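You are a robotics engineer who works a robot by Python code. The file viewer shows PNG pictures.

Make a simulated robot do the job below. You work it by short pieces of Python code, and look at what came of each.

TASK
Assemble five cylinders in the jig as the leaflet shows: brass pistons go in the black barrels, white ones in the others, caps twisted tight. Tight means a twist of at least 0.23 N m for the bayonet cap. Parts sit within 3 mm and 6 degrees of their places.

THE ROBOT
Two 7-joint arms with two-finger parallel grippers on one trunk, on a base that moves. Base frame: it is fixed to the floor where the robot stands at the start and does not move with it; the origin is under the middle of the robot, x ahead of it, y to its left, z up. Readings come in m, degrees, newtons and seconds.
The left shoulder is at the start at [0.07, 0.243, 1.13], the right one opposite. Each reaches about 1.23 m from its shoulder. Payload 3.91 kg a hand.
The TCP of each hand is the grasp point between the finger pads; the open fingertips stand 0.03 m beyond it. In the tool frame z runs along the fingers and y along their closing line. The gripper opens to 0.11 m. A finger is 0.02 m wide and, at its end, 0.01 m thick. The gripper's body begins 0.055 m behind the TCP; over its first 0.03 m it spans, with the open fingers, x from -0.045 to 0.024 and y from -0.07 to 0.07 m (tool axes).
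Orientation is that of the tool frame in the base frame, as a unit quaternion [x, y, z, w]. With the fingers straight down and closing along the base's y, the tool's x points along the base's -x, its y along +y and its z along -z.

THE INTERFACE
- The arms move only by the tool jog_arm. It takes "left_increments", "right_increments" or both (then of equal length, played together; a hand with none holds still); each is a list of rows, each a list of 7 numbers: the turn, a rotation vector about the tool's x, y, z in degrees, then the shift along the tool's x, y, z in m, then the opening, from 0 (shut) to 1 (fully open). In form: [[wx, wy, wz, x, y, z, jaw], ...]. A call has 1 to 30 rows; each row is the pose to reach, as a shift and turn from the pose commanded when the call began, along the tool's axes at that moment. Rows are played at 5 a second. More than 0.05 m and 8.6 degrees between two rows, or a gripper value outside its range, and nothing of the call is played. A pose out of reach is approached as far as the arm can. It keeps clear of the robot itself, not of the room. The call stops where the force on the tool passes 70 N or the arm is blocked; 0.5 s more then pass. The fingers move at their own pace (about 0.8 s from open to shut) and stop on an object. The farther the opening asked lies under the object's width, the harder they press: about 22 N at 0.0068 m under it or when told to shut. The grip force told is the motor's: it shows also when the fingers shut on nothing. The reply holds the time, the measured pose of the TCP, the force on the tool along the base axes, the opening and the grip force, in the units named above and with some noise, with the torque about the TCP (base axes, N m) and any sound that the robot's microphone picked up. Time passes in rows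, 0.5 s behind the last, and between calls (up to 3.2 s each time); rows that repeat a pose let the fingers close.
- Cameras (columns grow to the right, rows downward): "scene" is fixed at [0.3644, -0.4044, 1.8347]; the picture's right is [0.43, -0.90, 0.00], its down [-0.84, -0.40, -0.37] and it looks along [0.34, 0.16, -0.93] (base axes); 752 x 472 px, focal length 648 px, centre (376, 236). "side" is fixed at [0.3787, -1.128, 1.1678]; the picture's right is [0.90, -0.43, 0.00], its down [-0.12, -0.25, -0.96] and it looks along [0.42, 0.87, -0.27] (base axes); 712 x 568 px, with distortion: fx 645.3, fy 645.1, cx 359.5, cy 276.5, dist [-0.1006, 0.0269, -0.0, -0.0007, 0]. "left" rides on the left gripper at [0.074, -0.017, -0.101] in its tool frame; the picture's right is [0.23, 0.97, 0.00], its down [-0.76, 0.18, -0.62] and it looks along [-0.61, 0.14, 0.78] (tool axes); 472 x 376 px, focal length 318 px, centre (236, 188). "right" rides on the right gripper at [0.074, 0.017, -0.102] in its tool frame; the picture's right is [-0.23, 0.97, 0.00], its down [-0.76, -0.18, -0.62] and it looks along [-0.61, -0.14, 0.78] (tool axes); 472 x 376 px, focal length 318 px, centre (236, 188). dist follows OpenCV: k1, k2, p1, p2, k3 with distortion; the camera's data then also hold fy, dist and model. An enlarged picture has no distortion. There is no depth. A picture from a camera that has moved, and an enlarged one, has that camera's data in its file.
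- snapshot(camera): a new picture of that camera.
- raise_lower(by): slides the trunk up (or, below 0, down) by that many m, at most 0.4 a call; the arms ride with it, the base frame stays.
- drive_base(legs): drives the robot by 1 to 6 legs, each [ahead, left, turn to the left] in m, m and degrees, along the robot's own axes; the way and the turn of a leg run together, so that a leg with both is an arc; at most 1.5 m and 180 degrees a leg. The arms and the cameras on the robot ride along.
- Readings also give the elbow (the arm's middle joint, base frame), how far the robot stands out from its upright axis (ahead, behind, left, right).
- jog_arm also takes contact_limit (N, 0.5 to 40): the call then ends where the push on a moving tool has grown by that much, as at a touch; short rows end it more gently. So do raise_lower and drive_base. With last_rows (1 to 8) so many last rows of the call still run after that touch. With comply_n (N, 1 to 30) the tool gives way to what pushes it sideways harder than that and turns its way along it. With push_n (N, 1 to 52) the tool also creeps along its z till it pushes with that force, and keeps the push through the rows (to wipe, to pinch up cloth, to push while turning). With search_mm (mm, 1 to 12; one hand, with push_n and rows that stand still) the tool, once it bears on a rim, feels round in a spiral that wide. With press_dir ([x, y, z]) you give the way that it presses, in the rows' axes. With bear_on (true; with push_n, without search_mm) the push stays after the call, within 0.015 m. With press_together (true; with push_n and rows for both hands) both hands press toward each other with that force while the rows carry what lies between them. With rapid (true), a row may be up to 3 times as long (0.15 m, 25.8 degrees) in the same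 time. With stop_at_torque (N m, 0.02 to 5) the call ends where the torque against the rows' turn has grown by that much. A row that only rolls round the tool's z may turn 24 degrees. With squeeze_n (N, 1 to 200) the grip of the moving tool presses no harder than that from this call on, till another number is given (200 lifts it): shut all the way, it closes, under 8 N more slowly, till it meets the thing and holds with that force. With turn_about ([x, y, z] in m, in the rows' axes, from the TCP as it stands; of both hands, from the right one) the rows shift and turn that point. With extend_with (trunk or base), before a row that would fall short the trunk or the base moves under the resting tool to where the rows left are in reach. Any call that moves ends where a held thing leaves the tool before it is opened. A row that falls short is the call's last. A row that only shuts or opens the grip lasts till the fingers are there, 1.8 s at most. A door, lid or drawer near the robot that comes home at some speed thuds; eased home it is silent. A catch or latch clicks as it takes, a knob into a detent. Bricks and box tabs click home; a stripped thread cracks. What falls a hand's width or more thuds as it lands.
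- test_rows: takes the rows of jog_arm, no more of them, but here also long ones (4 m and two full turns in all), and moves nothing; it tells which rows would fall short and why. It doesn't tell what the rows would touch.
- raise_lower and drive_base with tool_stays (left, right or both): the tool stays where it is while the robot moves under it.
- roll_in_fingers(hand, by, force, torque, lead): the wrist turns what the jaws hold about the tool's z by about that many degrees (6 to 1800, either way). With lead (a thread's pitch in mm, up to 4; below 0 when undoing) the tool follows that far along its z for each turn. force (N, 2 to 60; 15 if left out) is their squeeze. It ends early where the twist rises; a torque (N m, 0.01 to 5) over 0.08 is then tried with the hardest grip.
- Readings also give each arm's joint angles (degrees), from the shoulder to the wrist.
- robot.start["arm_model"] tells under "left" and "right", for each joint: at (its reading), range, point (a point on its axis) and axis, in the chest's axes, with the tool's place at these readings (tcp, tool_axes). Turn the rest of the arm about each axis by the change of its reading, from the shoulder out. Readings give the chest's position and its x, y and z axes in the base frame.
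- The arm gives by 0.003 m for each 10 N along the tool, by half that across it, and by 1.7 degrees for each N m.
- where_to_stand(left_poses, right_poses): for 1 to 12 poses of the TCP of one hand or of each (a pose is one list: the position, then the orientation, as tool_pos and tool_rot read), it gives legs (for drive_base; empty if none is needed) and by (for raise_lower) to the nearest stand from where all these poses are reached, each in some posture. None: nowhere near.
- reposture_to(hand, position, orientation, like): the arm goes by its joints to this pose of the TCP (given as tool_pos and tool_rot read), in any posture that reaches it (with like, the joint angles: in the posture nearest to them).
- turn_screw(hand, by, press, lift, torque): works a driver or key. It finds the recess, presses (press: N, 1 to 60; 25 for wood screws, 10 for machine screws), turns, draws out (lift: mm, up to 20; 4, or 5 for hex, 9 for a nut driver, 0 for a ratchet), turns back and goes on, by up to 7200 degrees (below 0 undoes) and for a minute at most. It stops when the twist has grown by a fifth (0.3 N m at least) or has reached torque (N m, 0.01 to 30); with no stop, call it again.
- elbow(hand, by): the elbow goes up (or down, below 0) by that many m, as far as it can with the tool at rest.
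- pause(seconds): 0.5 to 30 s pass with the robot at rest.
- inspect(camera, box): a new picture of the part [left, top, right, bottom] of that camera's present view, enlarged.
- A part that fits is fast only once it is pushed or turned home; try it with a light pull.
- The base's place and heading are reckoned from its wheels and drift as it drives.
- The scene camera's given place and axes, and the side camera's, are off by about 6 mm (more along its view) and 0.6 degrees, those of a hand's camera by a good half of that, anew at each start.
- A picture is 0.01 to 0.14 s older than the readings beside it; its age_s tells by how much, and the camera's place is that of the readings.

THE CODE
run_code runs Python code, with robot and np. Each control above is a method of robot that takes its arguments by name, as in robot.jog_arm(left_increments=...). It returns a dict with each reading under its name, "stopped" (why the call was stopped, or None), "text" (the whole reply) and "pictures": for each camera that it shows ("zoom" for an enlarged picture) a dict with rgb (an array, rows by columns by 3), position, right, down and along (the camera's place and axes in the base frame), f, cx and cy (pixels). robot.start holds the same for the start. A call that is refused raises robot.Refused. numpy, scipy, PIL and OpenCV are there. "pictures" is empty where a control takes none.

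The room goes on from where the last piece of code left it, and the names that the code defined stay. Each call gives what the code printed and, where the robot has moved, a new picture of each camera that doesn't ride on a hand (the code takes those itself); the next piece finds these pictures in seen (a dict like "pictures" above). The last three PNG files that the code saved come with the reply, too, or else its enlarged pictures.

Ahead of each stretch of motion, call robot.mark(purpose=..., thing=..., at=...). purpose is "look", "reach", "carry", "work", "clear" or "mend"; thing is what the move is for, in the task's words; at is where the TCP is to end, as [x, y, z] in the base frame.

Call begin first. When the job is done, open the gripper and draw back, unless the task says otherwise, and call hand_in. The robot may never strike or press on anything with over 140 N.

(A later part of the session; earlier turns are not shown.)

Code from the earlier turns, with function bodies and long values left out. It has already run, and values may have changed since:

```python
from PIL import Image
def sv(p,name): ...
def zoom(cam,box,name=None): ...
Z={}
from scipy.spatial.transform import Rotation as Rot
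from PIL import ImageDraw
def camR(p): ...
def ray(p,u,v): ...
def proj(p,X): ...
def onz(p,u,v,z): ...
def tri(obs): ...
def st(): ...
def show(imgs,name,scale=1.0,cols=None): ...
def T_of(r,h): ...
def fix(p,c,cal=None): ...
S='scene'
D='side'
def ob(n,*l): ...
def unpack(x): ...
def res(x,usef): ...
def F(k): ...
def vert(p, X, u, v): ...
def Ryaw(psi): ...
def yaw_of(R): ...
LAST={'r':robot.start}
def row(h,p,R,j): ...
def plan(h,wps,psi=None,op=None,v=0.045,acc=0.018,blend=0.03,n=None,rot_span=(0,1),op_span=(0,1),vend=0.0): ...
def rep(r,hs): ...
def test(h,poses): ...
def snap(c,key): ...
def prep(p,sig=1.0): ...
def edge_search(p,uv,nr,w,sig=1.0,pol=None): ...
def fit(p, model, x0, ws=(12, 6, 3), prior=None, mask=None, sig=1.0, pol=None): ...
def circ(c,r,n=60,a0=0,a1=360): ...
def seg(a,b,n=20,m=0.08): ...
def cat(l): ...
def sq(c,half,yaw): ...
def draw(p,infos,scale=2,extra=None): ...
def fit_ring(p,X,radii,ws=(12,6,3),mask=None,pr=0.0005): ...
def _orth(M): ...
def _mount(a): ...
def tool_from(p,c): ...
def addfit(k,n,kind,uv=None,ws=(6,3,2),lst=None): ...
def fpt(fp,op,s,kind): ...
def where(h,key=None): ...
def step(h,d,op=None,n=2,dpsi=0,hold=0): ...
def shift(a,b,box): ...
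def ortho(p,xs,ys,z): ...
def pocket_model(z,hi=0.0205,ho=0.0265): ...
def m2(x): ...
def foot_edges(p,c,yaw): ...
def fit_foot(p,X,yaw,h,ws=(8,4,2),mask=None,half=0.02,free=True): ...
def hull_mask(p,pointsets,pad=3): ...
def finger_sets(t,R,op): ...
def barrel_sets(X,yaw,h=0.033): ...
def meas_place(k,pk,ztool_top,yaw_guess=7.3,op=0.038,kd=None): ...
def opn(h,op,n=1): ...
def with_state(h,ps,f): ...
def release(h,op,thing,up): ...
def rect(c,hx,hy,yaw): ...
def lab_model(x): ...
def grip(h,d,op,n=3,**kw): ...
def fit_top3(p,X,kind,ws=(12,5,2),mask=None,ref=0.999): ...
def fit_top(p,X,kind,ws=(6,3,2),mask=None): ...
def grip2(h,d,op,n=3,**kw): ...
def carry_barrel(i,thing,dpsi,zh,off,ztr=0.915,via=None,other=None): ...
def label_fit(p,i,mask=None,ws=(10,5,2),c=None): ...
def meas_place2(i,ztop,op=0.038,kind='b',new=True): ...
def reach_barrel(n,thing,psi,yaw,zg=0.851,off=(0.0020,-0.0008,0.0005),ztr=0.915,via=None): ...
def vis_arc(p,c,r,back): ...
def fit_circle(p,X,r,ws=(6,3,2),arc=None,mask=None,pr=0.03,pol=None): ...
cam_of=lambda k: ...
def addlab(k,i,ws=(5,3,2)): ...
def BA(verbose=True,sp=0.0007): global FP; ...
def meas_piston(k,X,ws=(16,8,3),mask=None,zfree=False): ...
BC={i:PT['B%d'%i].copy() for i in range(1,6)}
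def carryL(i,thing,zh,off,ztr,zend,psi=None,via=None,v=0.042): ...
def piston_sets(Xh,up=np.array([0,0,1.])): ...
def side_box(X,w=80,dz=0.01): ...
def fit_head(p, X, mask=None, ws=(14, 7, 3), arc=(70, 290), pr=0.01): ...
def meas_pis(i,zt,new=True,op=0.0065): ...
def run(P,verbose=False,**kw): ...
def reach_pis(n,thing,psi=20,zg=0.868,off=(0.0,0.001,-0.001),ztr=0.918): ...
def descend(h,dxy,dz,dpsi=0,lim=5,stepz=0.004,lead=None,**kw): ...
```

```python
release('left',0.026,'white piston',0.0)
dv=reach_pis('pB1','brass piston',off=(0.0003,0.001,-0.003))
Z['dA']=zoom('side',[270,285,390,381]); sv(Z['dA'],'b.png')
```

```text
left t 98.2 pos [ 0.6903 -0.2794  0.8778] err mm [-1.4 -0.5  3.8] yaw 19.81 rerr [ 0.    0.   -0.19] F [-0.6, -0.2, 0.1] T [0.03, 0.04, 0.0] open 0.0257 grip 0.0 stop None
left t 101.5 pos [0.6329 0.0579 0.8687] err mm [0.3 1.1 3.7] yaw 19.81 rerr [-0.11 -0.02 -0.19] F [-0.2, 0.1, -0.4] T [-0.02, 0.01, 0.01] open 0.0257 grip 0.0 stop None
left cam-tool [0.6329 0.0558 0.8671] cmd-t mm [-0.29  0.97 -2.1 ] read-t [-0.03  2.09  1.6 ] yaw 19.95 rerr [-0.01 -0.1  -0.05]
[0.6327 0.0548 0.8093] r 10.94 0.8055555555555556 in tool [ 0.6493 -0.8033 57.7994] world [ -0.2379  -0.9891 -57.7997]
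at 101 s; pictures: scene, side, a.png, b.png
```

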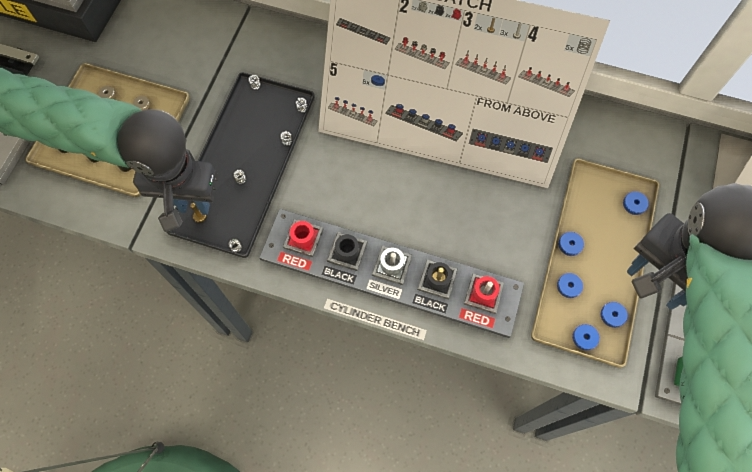

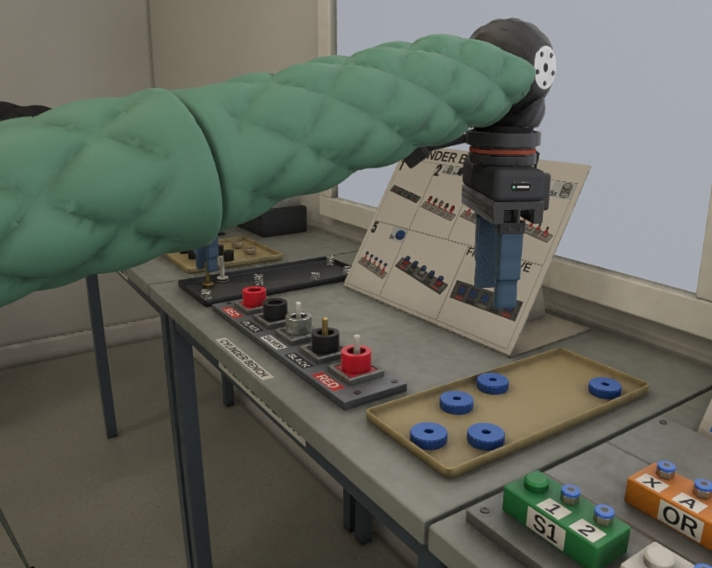

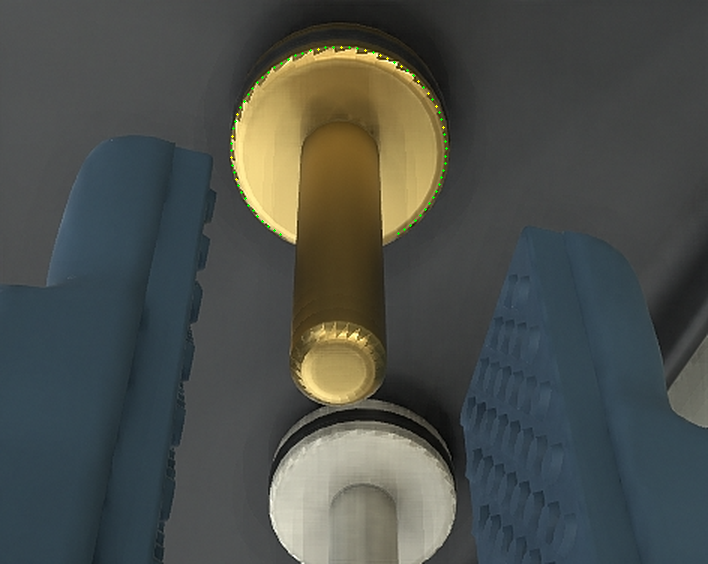

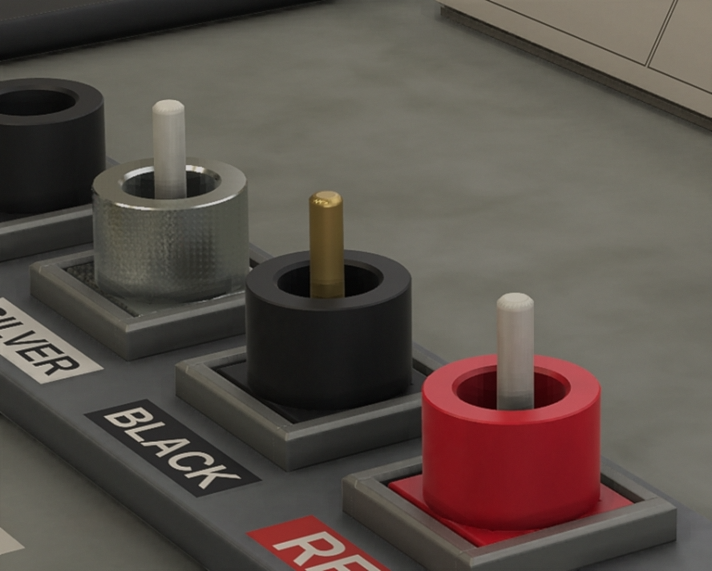

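```python
def fit_head(p,X,mask=None,ws=(14,7,3),arc=(70,290),pr=0.01):
    P,T=circ(X,0.011,4); uv=proj(p,P); tg=proj(p,P+T*1e-4)-uv; nr=np.c_[tg[:,1],-tg[:,0]]; out=np.sign(((uv-proj(p,X))*nr).sum(1)[0])
    a=vis_arc(p,X,0,0); z=X[2]
    x,I=fit(p,lambda x: circ([x[0],x[1],z],0.0110,72,a+arc[0],a+arc[1]),[X[0],X[1]],ws,prior=[.05,.05],mask=mask,pol=np.full(72,-out))
    return np.array([x[0],x[1],z]),0.011,I
r=grip2('left',[0,-0.0006,0],0.0,n=3)
r=carryL(2,'brass piston',0.910,[0.0018,0.0009,0.0],0.935,0.880)
_=meas_pis(2,0.058)
```

```text
left t 102.4 pos [0.6339 0.0562 0.869 ] err mm [1.3 0.  4. ] yaw 19.81 rerr [ 0.    0.   -0.19] F [0.4, 0.1, 0.2] T [-0.02, 0.0, -0.01] open 0.0068 grip 22.1 stop None
left t 105.2 pos [ 0.6815 -0.2005  0.9134] err mm [-0.5  1.8  3.4] yaw 19.81 rerr [-0.02  0.11 -0.19] F [-0.1, -0.8, -0.5] T [-0.02, -0.01, 0.01] open 0.0068 grip 22.2 stop None
left cam-tool [ 0.6819 -0.2015  0.9127] cmd-t mm [ 0.17 -0.81 -2.66] read-t [-0.37  0.99  0.74] yaw 19.89 rerr [ 0.03 -0.04 -0.11]
head in tool [ 0.1022 -0.1869 57.9999] r 11.00 0.7638888888888888
barrel [ 0.6813 -0.2034  0.8431] scale 1.0025 [ 0.6811 -0.2035  0.8437] 0.8589743589743589 78
hand: bore-head [-0.6198 -1.7315] by scale [ -0.8175  -1.8574 -11.0016]
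side: across dir [ 0.9502 -0.3116] bore-head across 0.34 hand says -0.05 / -0.20 0.7264150943396226 0.9272727272727272
at 105 s; pictures: scene, side, a.png
```

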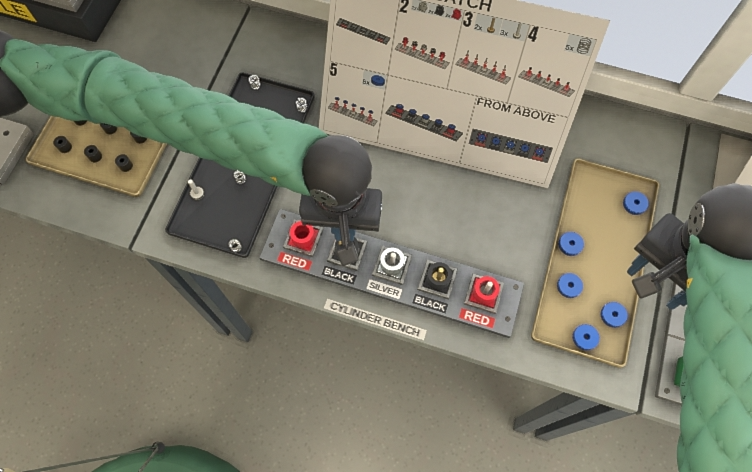

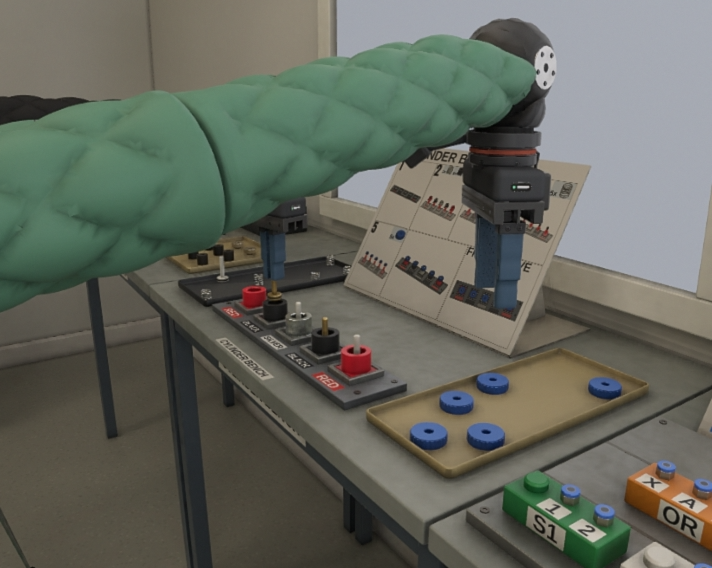

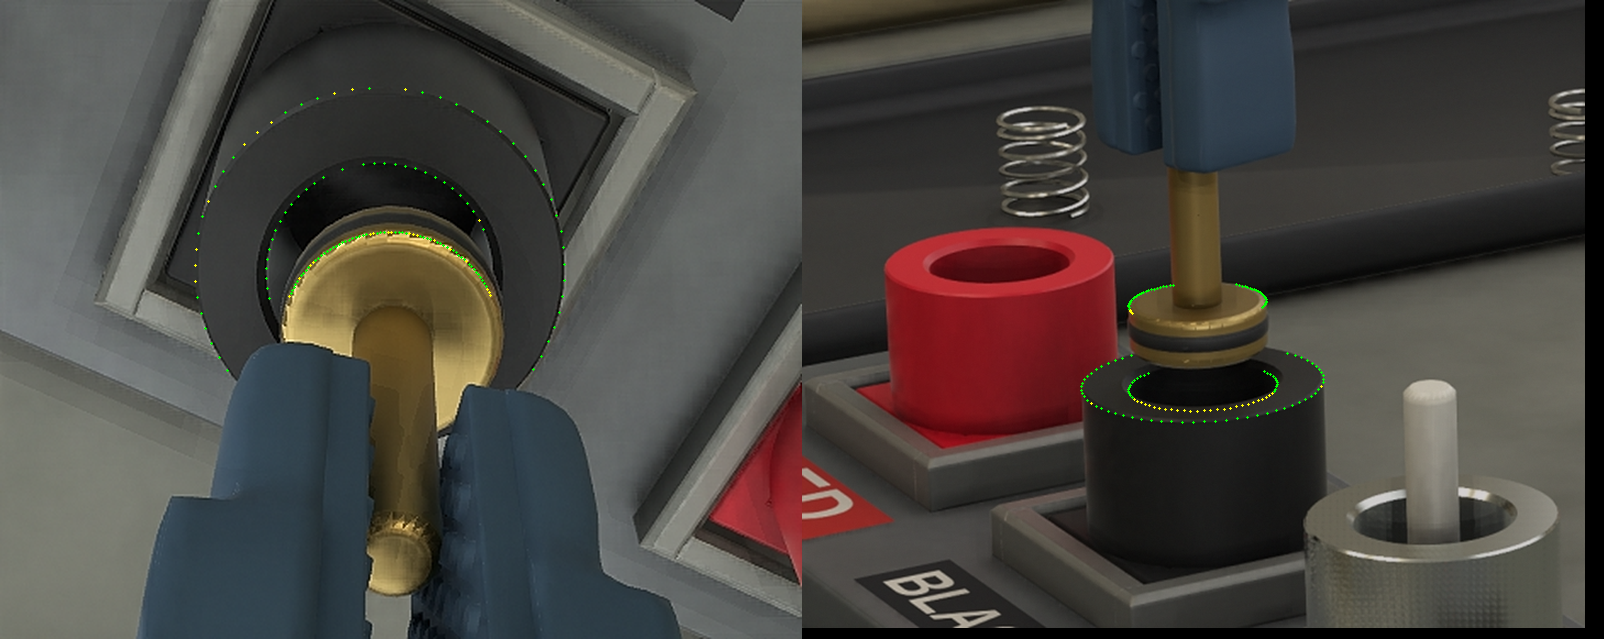

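```python
r=descend('left',[-0.0002,-0.0011],-0.035,lim=8,stepz=0.0045,lead=[-0.0012])
where('left','lA'); Z['lB']=zoom('left',[160,70,320,210]); Z['dA']=zoom('side',side_box(BC[2])); show([Z['lB'],Z['dA']],'a.png',1.2)
```

```text
left t 107.5 pos [ 0.6825 -0.2018  0.88  ] err mm [0.7 1.6 5. ] yaw 19.81 rerr [ 0.    0.   -0.19] F [0.6, 1.3, 1.7] T [0.03, -0.06, -0.01] open 0.0068 grip 21.6 stop None
went down mm 33.399999999999984
left cam-tool [ 0.6814 -0.2037  0.8786] cmd-t mm [ 0.48  0.27 -3.63] read-t [1.13 1.87 1.37] yaw 19.95 rerr [-0.05 -0.06 -0.05]
at 108 s; pictures: scene, side, a.png
```

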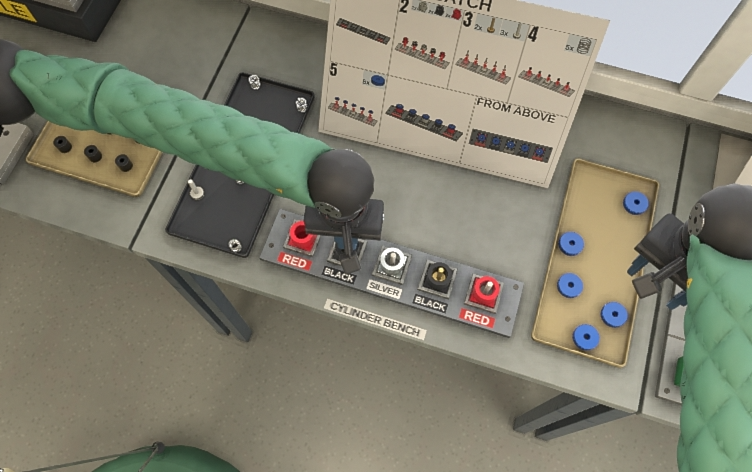

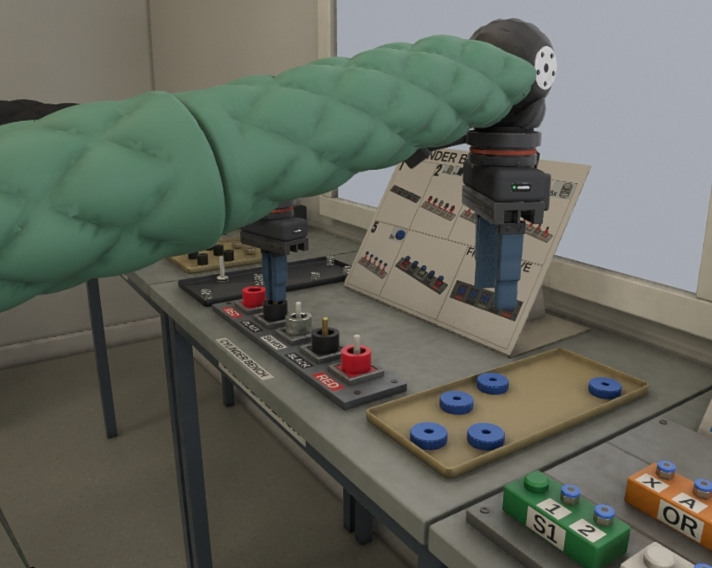

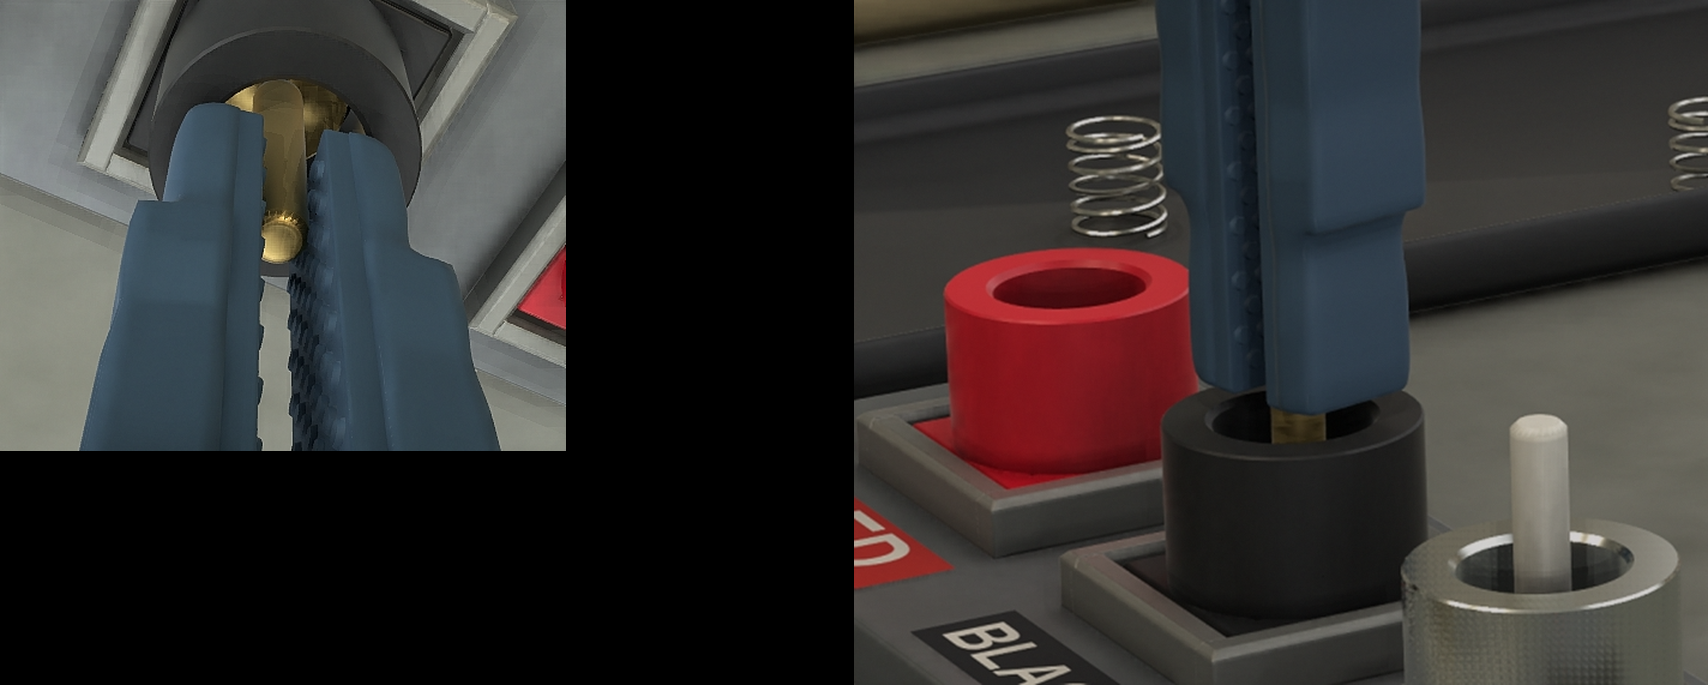

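```python
release('left',0.026,'brass piston',0.0)
dv=reach_pis('pW1','white piston',off=(0.0003,0.0005,-0.003))
Z['dA']=zoom('side',[235,270,345,358]); sv(Z['dA'],'b.png')
```

```text
left t 108.1 pos [ 0.683  -0.2035  0.879 ] err mm [ 1.2 -0.1  4. ] yaw 19.81 rerr [ 0.11  0.02 -0.19] F [-0.3, -0.1, 0.1] T [-0.01, 0.0, -0.02] open 0.0256 grip 0.0 stop None
left t 111.2 pos [0.6685 0.0833 0.8677] err mm [0.4 0.8 2.7] yaw 19.81 rerr [ 0.11  0.02 -0.19] F [-1.0, -0.3, 0.0] T [0.0, 0.01, 0.0] open 0.0256 grip 0.1 stop None
left cam-tool [0.669  0.0809 0.8686] cmd-t mm [-0.85  1.59 -3.6 ] read-t [-0.46  2.39 -0.9 ] yaw 19.88 rerr [ 0.15 -0.08 -0.12]
[0.6687 0.0813 0.8093] r 11.33 0.9305555555555556 in tool [ 0.1896  0.3666 59.3031] world [ -0.2155   0.4359 -59.3026]
at 111 s; pictures: scene, side, a.png, b.png
```

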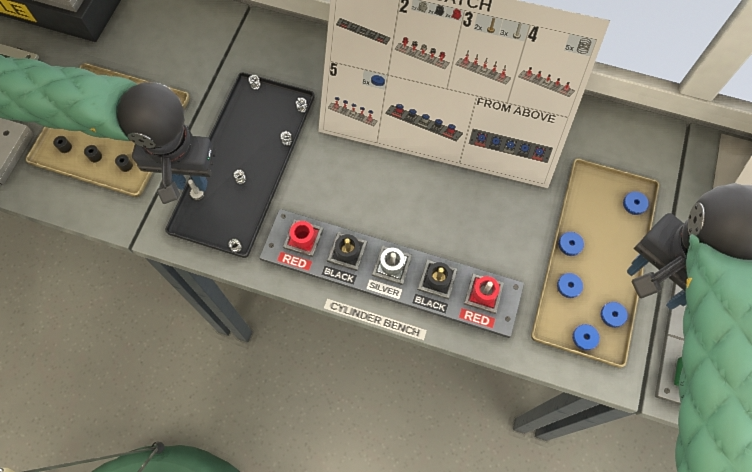

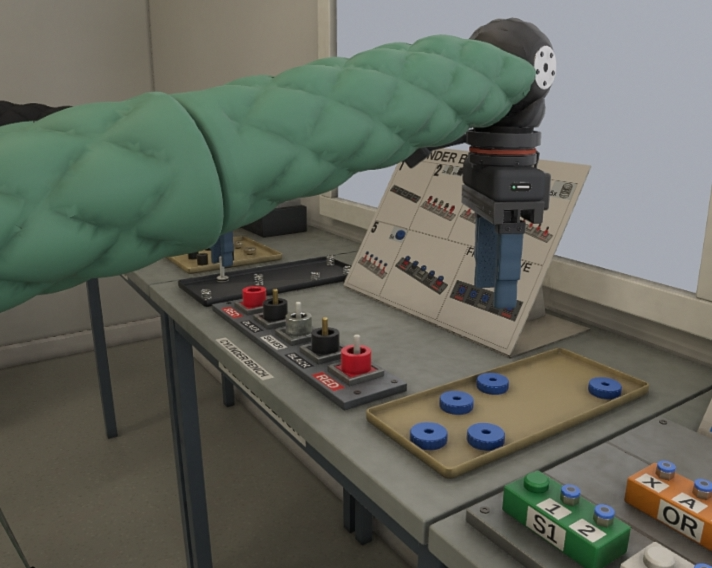

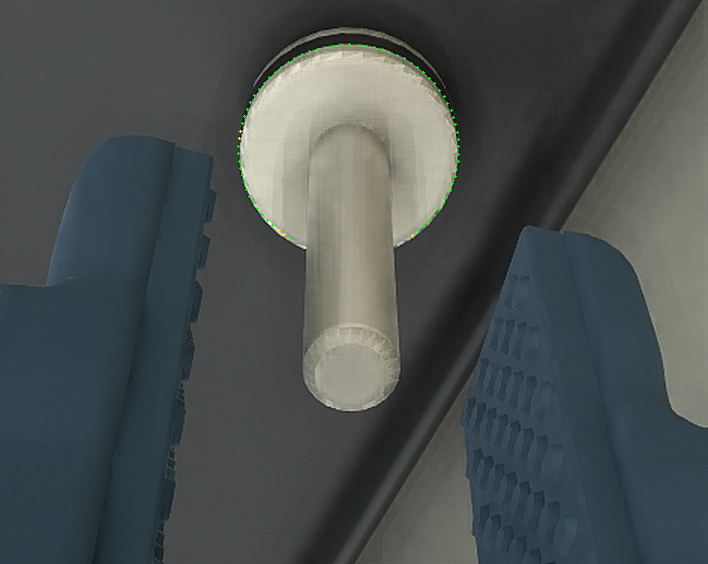

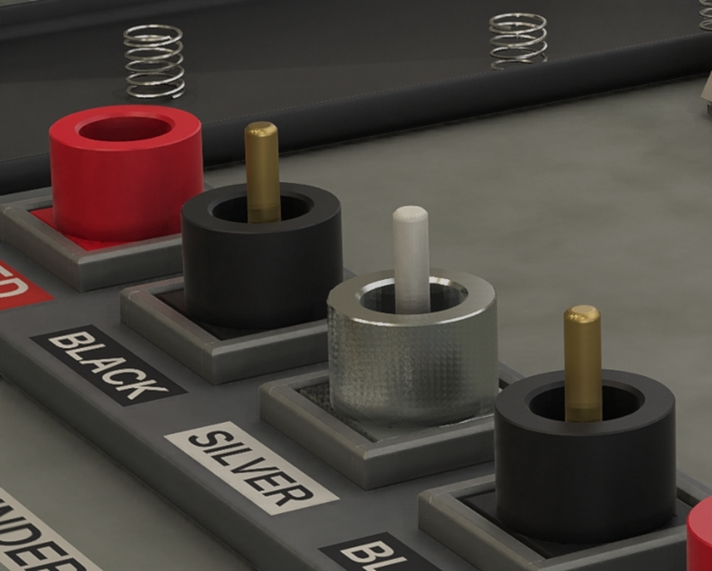

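```python
r=grip2('left',[0,0,0],0.0,n=3)
r=carryL(1,'white piston',0.910,[0.0008,0.0,0.0],0.935,0.880)
_=meas_pis(1,0.0578)
Z['s60']=zoom('scene',[220,65,320,155]); Z['s61']=zoom('scene',[195,160,285,260]); Z['d60']=zoom('side',[305,245,360,290]); Z['d61']=zoom('side',[195,262,275,310])
show([Z['s60'],Z['s61']],'b.png'); show([Z['d60'],Z['d61']],'c.png')
```

```text
left t 112.1 pos [0.6677 0.0807 0.868 ] err mm [-0.4 -1.8  3. ] yaw 19.92 rerr [-0.32 -0.17 -0.08] F [0.2, -0.5, 0.7] T [0.02, -0.02, -0.03] open 0.0062 grip 21.9 stop None
left t 114.8 pos [ 0.6677 -0.1254  0.913 ] err mm [-3.1  0.5  3. ] yaw 19.92 rerr [-0.23 -0.04 -0.08] F [-0.2, -0.6, -0.5] T [-0.01, 0.02, 0.01] open 0.0062 grip 22.4 stop None
left cam-tool [ 0.668  -0.1266  0.913 ] cmd-t mm [ 2.81  0.73 -2.99] read-t [-0.27  1.21  0.01] yaw 19.97 rerr [-0.03 -0.02 -0.03]
head in tool [ 0.0448 -0.0267 57.8   ] r 11.00 1.0
barrel [ 0.6692 -0.1263  0.8431] scale 1.0052 [ 0.6688 -0.1265  0.8441] 0.9833333333333333 60
hand: bore-head [1.2337 0.3962] by scale [  0.8764   0.1618 -11.0834]
side: across dir [ 0.9598 -0.2806] bore-head across 0.62 hand says 1.07 / 0.80 0.7403846153846154 0.8703703703703703
at 115 s; pictures: scene, side, a.png, b.png, c.png
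```

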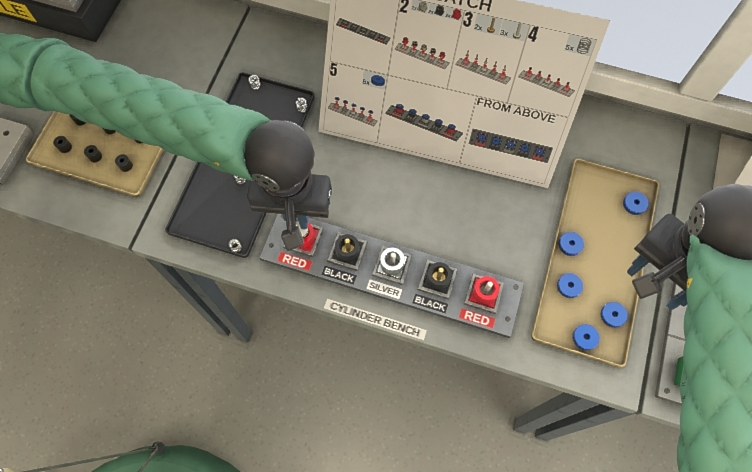

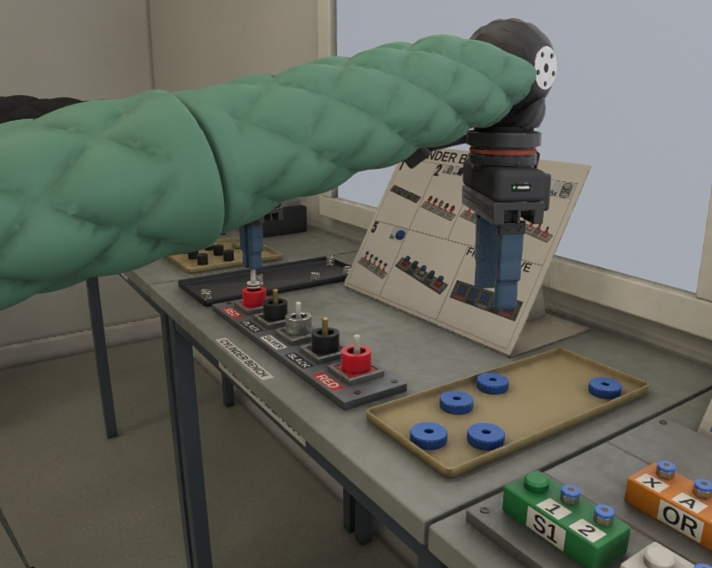

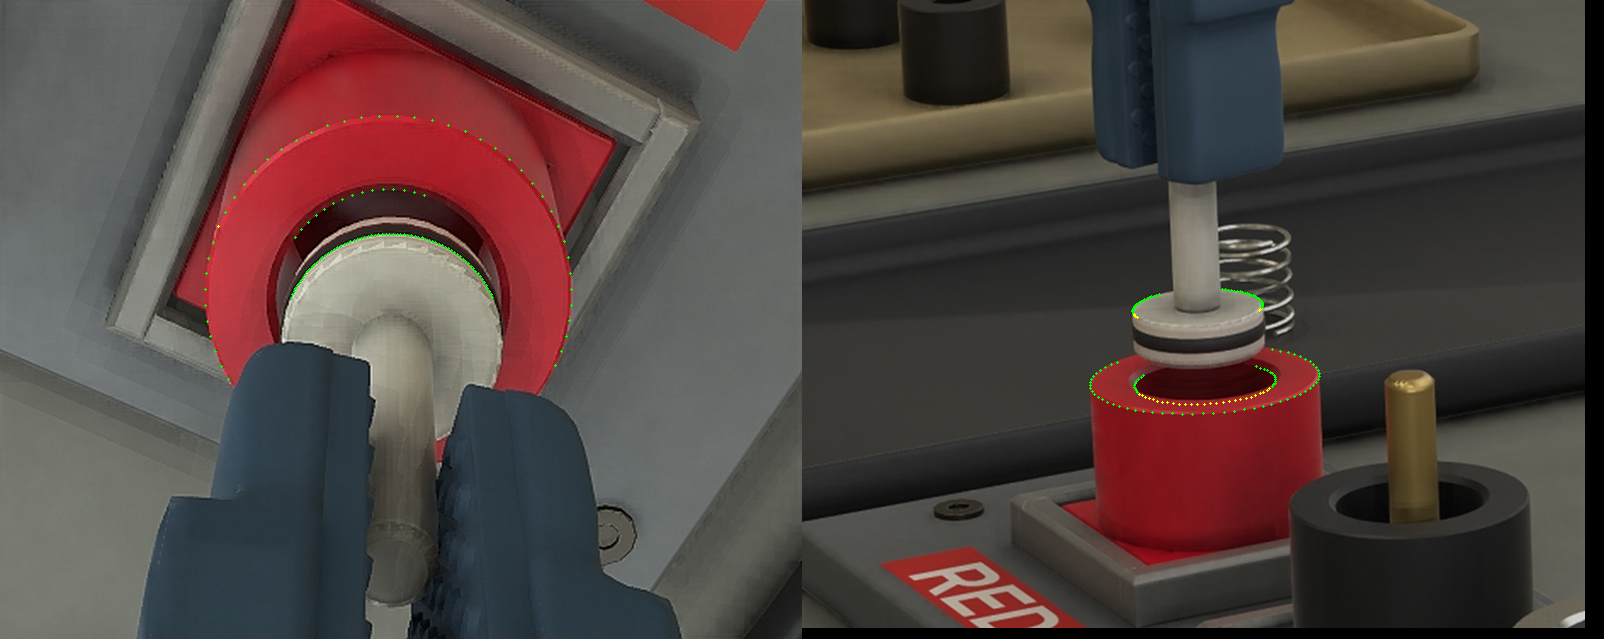

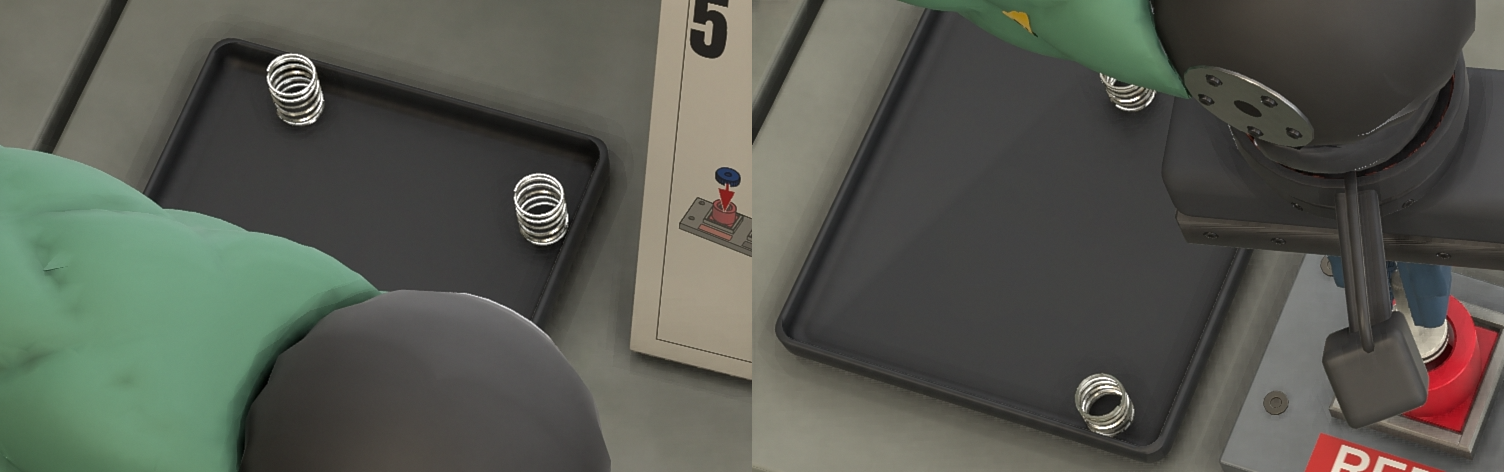

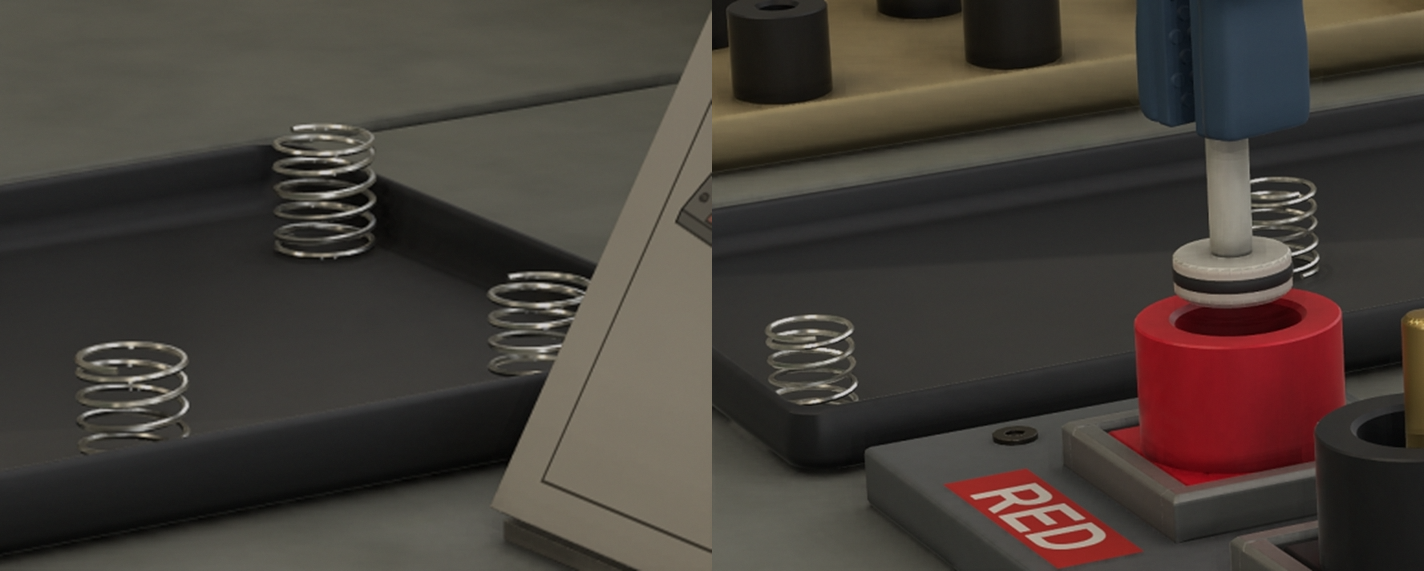

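```python
r=descend('left',[0.0006,0.0005],-0.035,lim=8,stepz=0.0045,lead=[-0.0012])
where('left','lA'); Z['dA']=zoom('side',side_box(BC[1]))
# springs: top ring centres clicked in scene and side pictures
obs={'A':[('s60',292,75),('d60',324,138)],'B':[('s60',539,194),('d60',539,285)],'C':[('s52',455,326),('d60',131,354)],'D':[('s53',1174-752,138),('d61',1283-712,188)],'E':[('s61',1101-752,397),('d61',809-712,328)]}
SP={}
for n,l in obs.items():
    X,e=tri([(F(k),u,v) for k,u,v in l]); SP[n]=X; print(n,X,np.round(np.array(e)*1000,2))
q=F('d60'); X=SP['A']; dep=(X-q['position'])@q['along']; print('OD',(376-273)*dep/q['f'],'bottom',vert(q,X,325,247),'top',vert(q,X,324,137))
def leaf_pts():
    s0=fix(robot.start['pictures']['scene'],S); d0=fix(robot.start['pictures']['side'],D)
    return onz(F('s60'),631,351,0.803), tri([(s0,609,21),(d0,591,165)])[0], onz(s0,548,187,0.803)
BL,TR,BR=leaf_pts(); TL=BL+(TR-BR); print(BL,TL,BR,TR); print(proj(fix(robot.start['pictures']['side'],D),np.array([BL,TL])))
sv(Z['dA'],'a.png')
```

```text
left t 116.8 pos [ 0.6709 -0.124   0.8788] err mm [-0.5  1.4  3.8] yaw 19.92 rerr [-0.23 -0.04 -0.08] F [-0.9, -0.7, 2.4] T [-0.02, 0.01, -0.03] open 0.0062 grip 22.4 stop None
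went down mm 34.20000000000001
left cam-tool [ 0.6717 -0.1261  0.8793] cmd-t mm [-0.34  0.75 -4.34] read-t [-0.83  2.13 -0.54] yaw 19.85 rerr [-0.08  0.   -0.15]
A [0.9071 0.1007 0.8212] [0.13 0.13]
B [ 0.9002 -0.0007  0.8218] [0.43 0.43]
C [ 0.8269 -0.0092  0.8218] [0.08 0.08]
D [0.7253 0.0276 0.8207] [0.83 0.83]
E [ 0.6094 -0.0286  0.8212] [0.09 0.09]
OD 0.017380220865668594 bottom 0.8021155608128487 top 0.8213558056534735
[ 0.8681 -0.0514  0.803 ] [ 1.0141 -0.0261  1.0629] [ 0.9411 -0.4645  0.803 ] [ 1.0871 -0.4392  1.0629]
[[343.2052 285.1754]
 [405.1575 144.1742]]
at 117 s; pictures: scene, side, a.png
```

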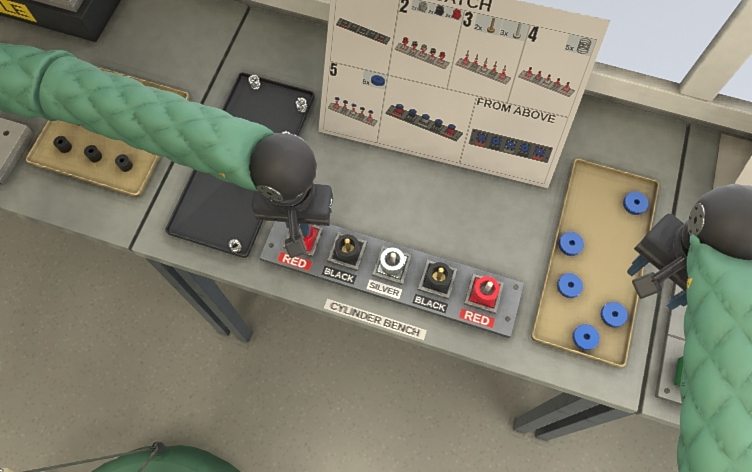

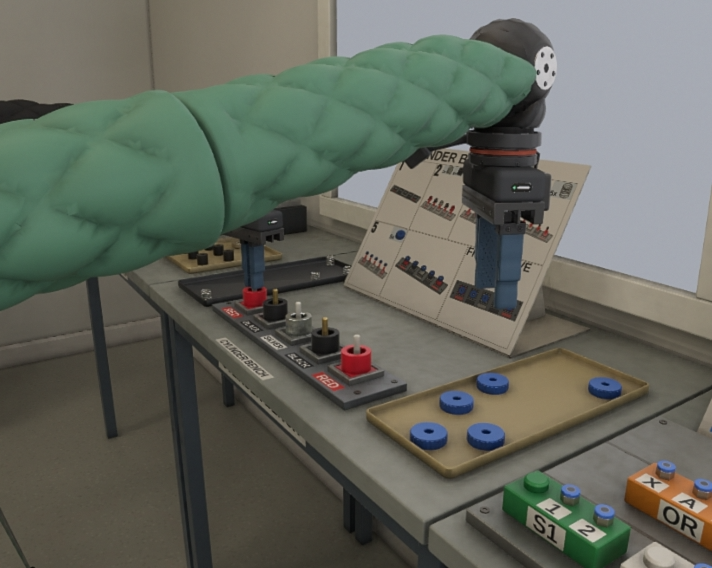

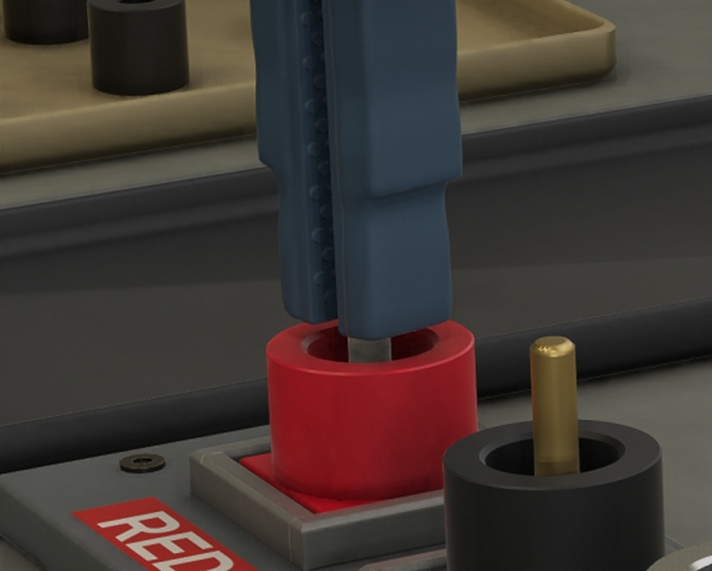

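```python
def boxpts(x0,x1,y0,y1,z0,z1): return np.array([[x,y,z] for x in (x0,x1) for y in (y0,y1) for z in (z0,z1)])
def drawboxes(p,t,R,boxes,scale=1):
    im=Image.fromarray(np.asarray(p['rgb']).astype(np.uint8)); im=im.resize((int(im.width*scale),int(im.height*scale))); d=ImageDraw.Draw(im)
    for b,col in zip(boxes,[(255,255,0),(0,255,255),(255,0,255),(255,128,0),(0,255,0)]):
        uv=proj(p,t+boxpts(*b)@R.T)*scale
        for i in range(8):
            for k in (1,2,4):
                if i&k==0: d.line([*uv[i],*uv[i|k]],fill=col)
    return np.array(im)
Z['dG']=zoom('side',[390,100,620,325]); Z['sG']=zoom('scene',[225,130,365,260]); Z['sH']=zoom('scene',[610,180,752,320])
tr,Rr=where('right'); tl,Rl=where('left')
BX=[(-.024,.024,-.058,.058,-.075,-.055),(-.045,.024,-.04,.04,-.12,-.075),(.068,.105,0.0,.034,-.135,-.098)]
BXl=[BX[0],BX[1],(.068,.105,-0.034,.0,-.135,-.098)]
show([drawboxes(F('dG'),tr,Rr,BX,1.3)],'a.png'); show([drawboxes(F('sG'),tl,Rl,BXl,1.2),drawboxes(F('sH'),tr,Rr,BX,1.2)],'b.png')
```

```text
right cam-tool [ 0.7676 -0.6373  0.9972] cmd-t mm [ 2.56 -0.48  2.84] read-t [0.04 1.12 2.04] yaw -20.03 rerr [-0.12  0.03 -0.03]
left cam-tool [ 0.6717 -0.1261  0.8793] cmd-t mm [-0.34  0.75 -4.34] read-t [-0.83  2.13 -0.54] yaw 19.85 rerr [-0.08  0.   -0.15]
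at 117 s; pictures: a.png, b.png
```

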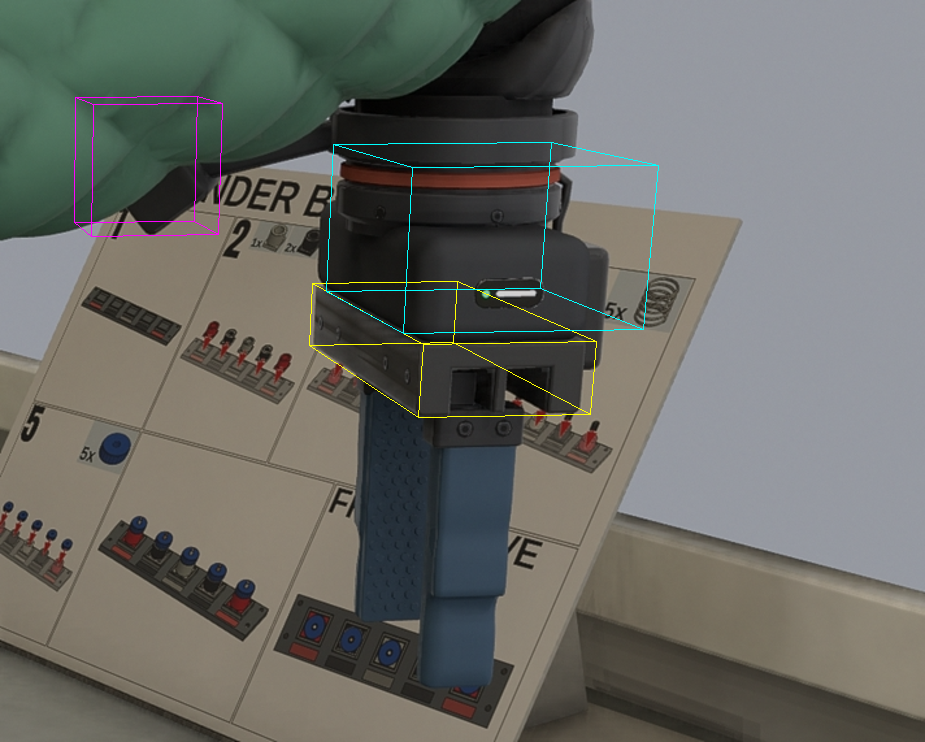

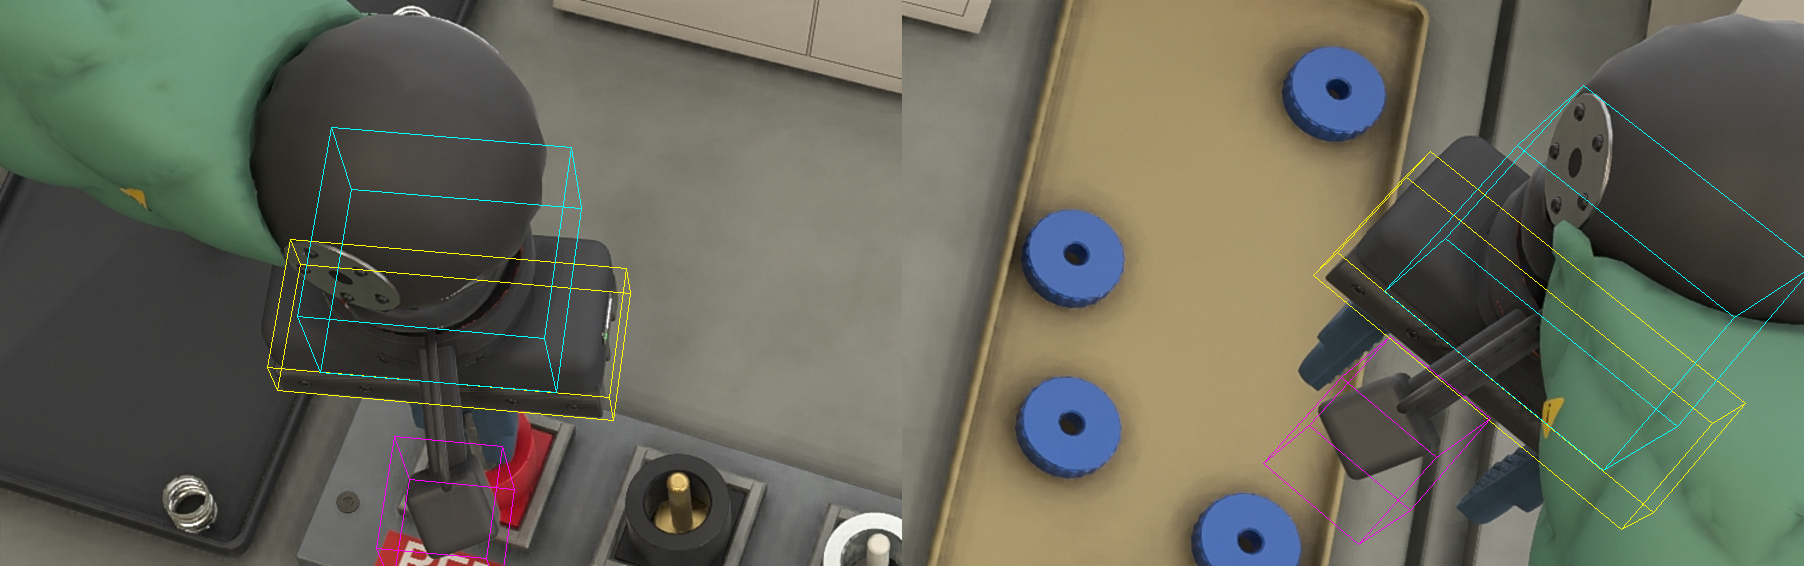

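```python
def boxgrid(b,s=0.006):
    ax=[np.linspace(b[2*i],b[2*i+1],max(2,int((b[2*i+1]-b[2*i])/s)+1)) for i in range(3)]
    return np.array(np.meshgrid(*ax)).reshape(3,-1).T
GP=np.vstack([boxgrid(b) for b in [(-.025,.025,-.059,.059,-.105,-.055),(-.046,-.024,-.024,.024,-.11,-.06),(.066,.103,-.035,0.001,-.135,-.097),(0.03,.07,-.02,.005,-.135,-.11),(-.0105,.0105,-.034,.034,-.055,.03)]]+[circ([0,0,z],r,30)[0] for z,r in [(-.11,.038),(-.125,.04),(-.14,.04),(-.16,.045),(-.19,.05),(-.22,.045)]])
e1=(BR-BL)/np.linalg.norm(BR-BL); e2=(TL-BL)/np.linalg.norm(TL-BL); L1=np.linalg.norm(BR-BL); L2=np.linalg.norm(TL-BL); e3=np.cross(e1,e2); e3*=np.sign(e3[0])
def leaf_clear(t,R):
    P=t+GP@R.T-BL; c=np.c_[P@e1,P@e2,P@e3]; q=np.clip(c,[0,0,0],[L1,L2,0.005]); return np.linalg.norm(c-q,axis=1).min()
def Rtilt(psi,tl): return Ryaw(psi)@Rot.from_euler('y',tl,degrees=True).as_matrix()
for n in 'BCA':
    print(n)
    for psi in ([-60,-45,-30,-15,0,20,45,60,75,85,95,105] if n=='B' else [0,20,45,85]):
        row_=[]
        for tl in (0,-8,-12,-16):
            R=Rtilt(psi,tl); tip=np.r_[SP[n][:2],0.8145]; t=tip-R@[0,0,0.03]
            row_.append(min(leaf_clear(t+[0,0,dz],R) for dz in (0,0.02,0.05))*1000)
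        print(psi,np.round(row_,0))
print(Rtilt(0,-10)[:,2])
# rim height
q=F('d60'); s=F('s60'); print(tri([(s,227,42),(q,345,135)]))
q=F('d61'); s=F('s61'); print(tri([(s,1160-752,446),(q,812-712,409)]), 'table',vert(q,tri([(s,1160-752,446),(q,812-712,409)])[0],812-712,468))
```

```text
B
-60 [ 2. 16. 23. 23.]
-45 [ 1. 14. 16. 17.]
-30 [ 0. 10. 12. 12.]
-15 [3. 9. 9. 9.]
0 [0. 9. 9. 9.]
20 [0. 0. 0. 5.]
45 [0. 0. 0. 0.]
60 [0. 0. 0. 0.]
75 [0. 0. 0. 0.]
85 [5. 0. 0. 0.]
95 [8. 0. 0. 0.]
105 [0. 0. 0. 0.]
C
0 [34. 34. 35. 35.]
20 [27. 27. 28. 28.]
45 [27. 27. 27. 27.]
85 [31. 31. 31. 30.]
A
0 [81. 83. 84. 85.]
20 [81. 79. 79. 79.]
45 [80. 71. 67. 64.]
85 [35. 18. 10.  3.]
[ 0.1736  0.     -0.9848]
(array([0.9201, 0.133 , 0.811 ]), [0.004674334708904222, 0.004674334708904172])
(array([ 0.604 , -0.0533,  0.8123]), [0.00045197530861452735, 0.0004519753086145214]) table 0.799928390980135
at 117 s; pictures: none, as the robot has not moved
```

```python
for psi in [70,75,80,85,90,95,100]:
    row_=[]
    for tl in (0,6,9,12,15):
        R=Rtilt(psi,tl); tip=np.r_[SP['B'][:2],0.8145]; t=tip-R@[0,0,0.03]
        row_.append(min(leaf_clear(t+[0,0,dz],R) for dz in (0,0.02,0.05))*1000)
    print(psi,np.round(row_,0))
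def testR(h,poses):
    r=robot.test_rows(**{h+'_increments':[row(h,p,R,0.5) for p,R in poses]}); print(r['text'])
testR('left',[([.85,0.03,.92],Rtilt(88,10)),([.9,0.005,.845],Rtilt(88,10)),([.85,0.03,.92],Rtilt(88,10)),([.67,-0.126,.9],Rtilt(88,10))])
print(LAST['r']['left_joint angles'])
```

```text
70 [ 0.  1.  5.  9. 13.]
75 [ 0.  5.  9. 13. 18.]
80 [ 1.  9. 14. 18. 21.]
85 [ 5. 14. 18. 18. 18.]
90 [10. 15. 15. 15. 16.]
95 [ 8. 10. 11. 12. 14.]
100 [ 3.  6.  7.  9. 11.]
every row is in reach
[83.7, 18.2, -89.0, 104.7, -96.6, 90.2, -73.7]
at 117 s; pictures: scene, side
```

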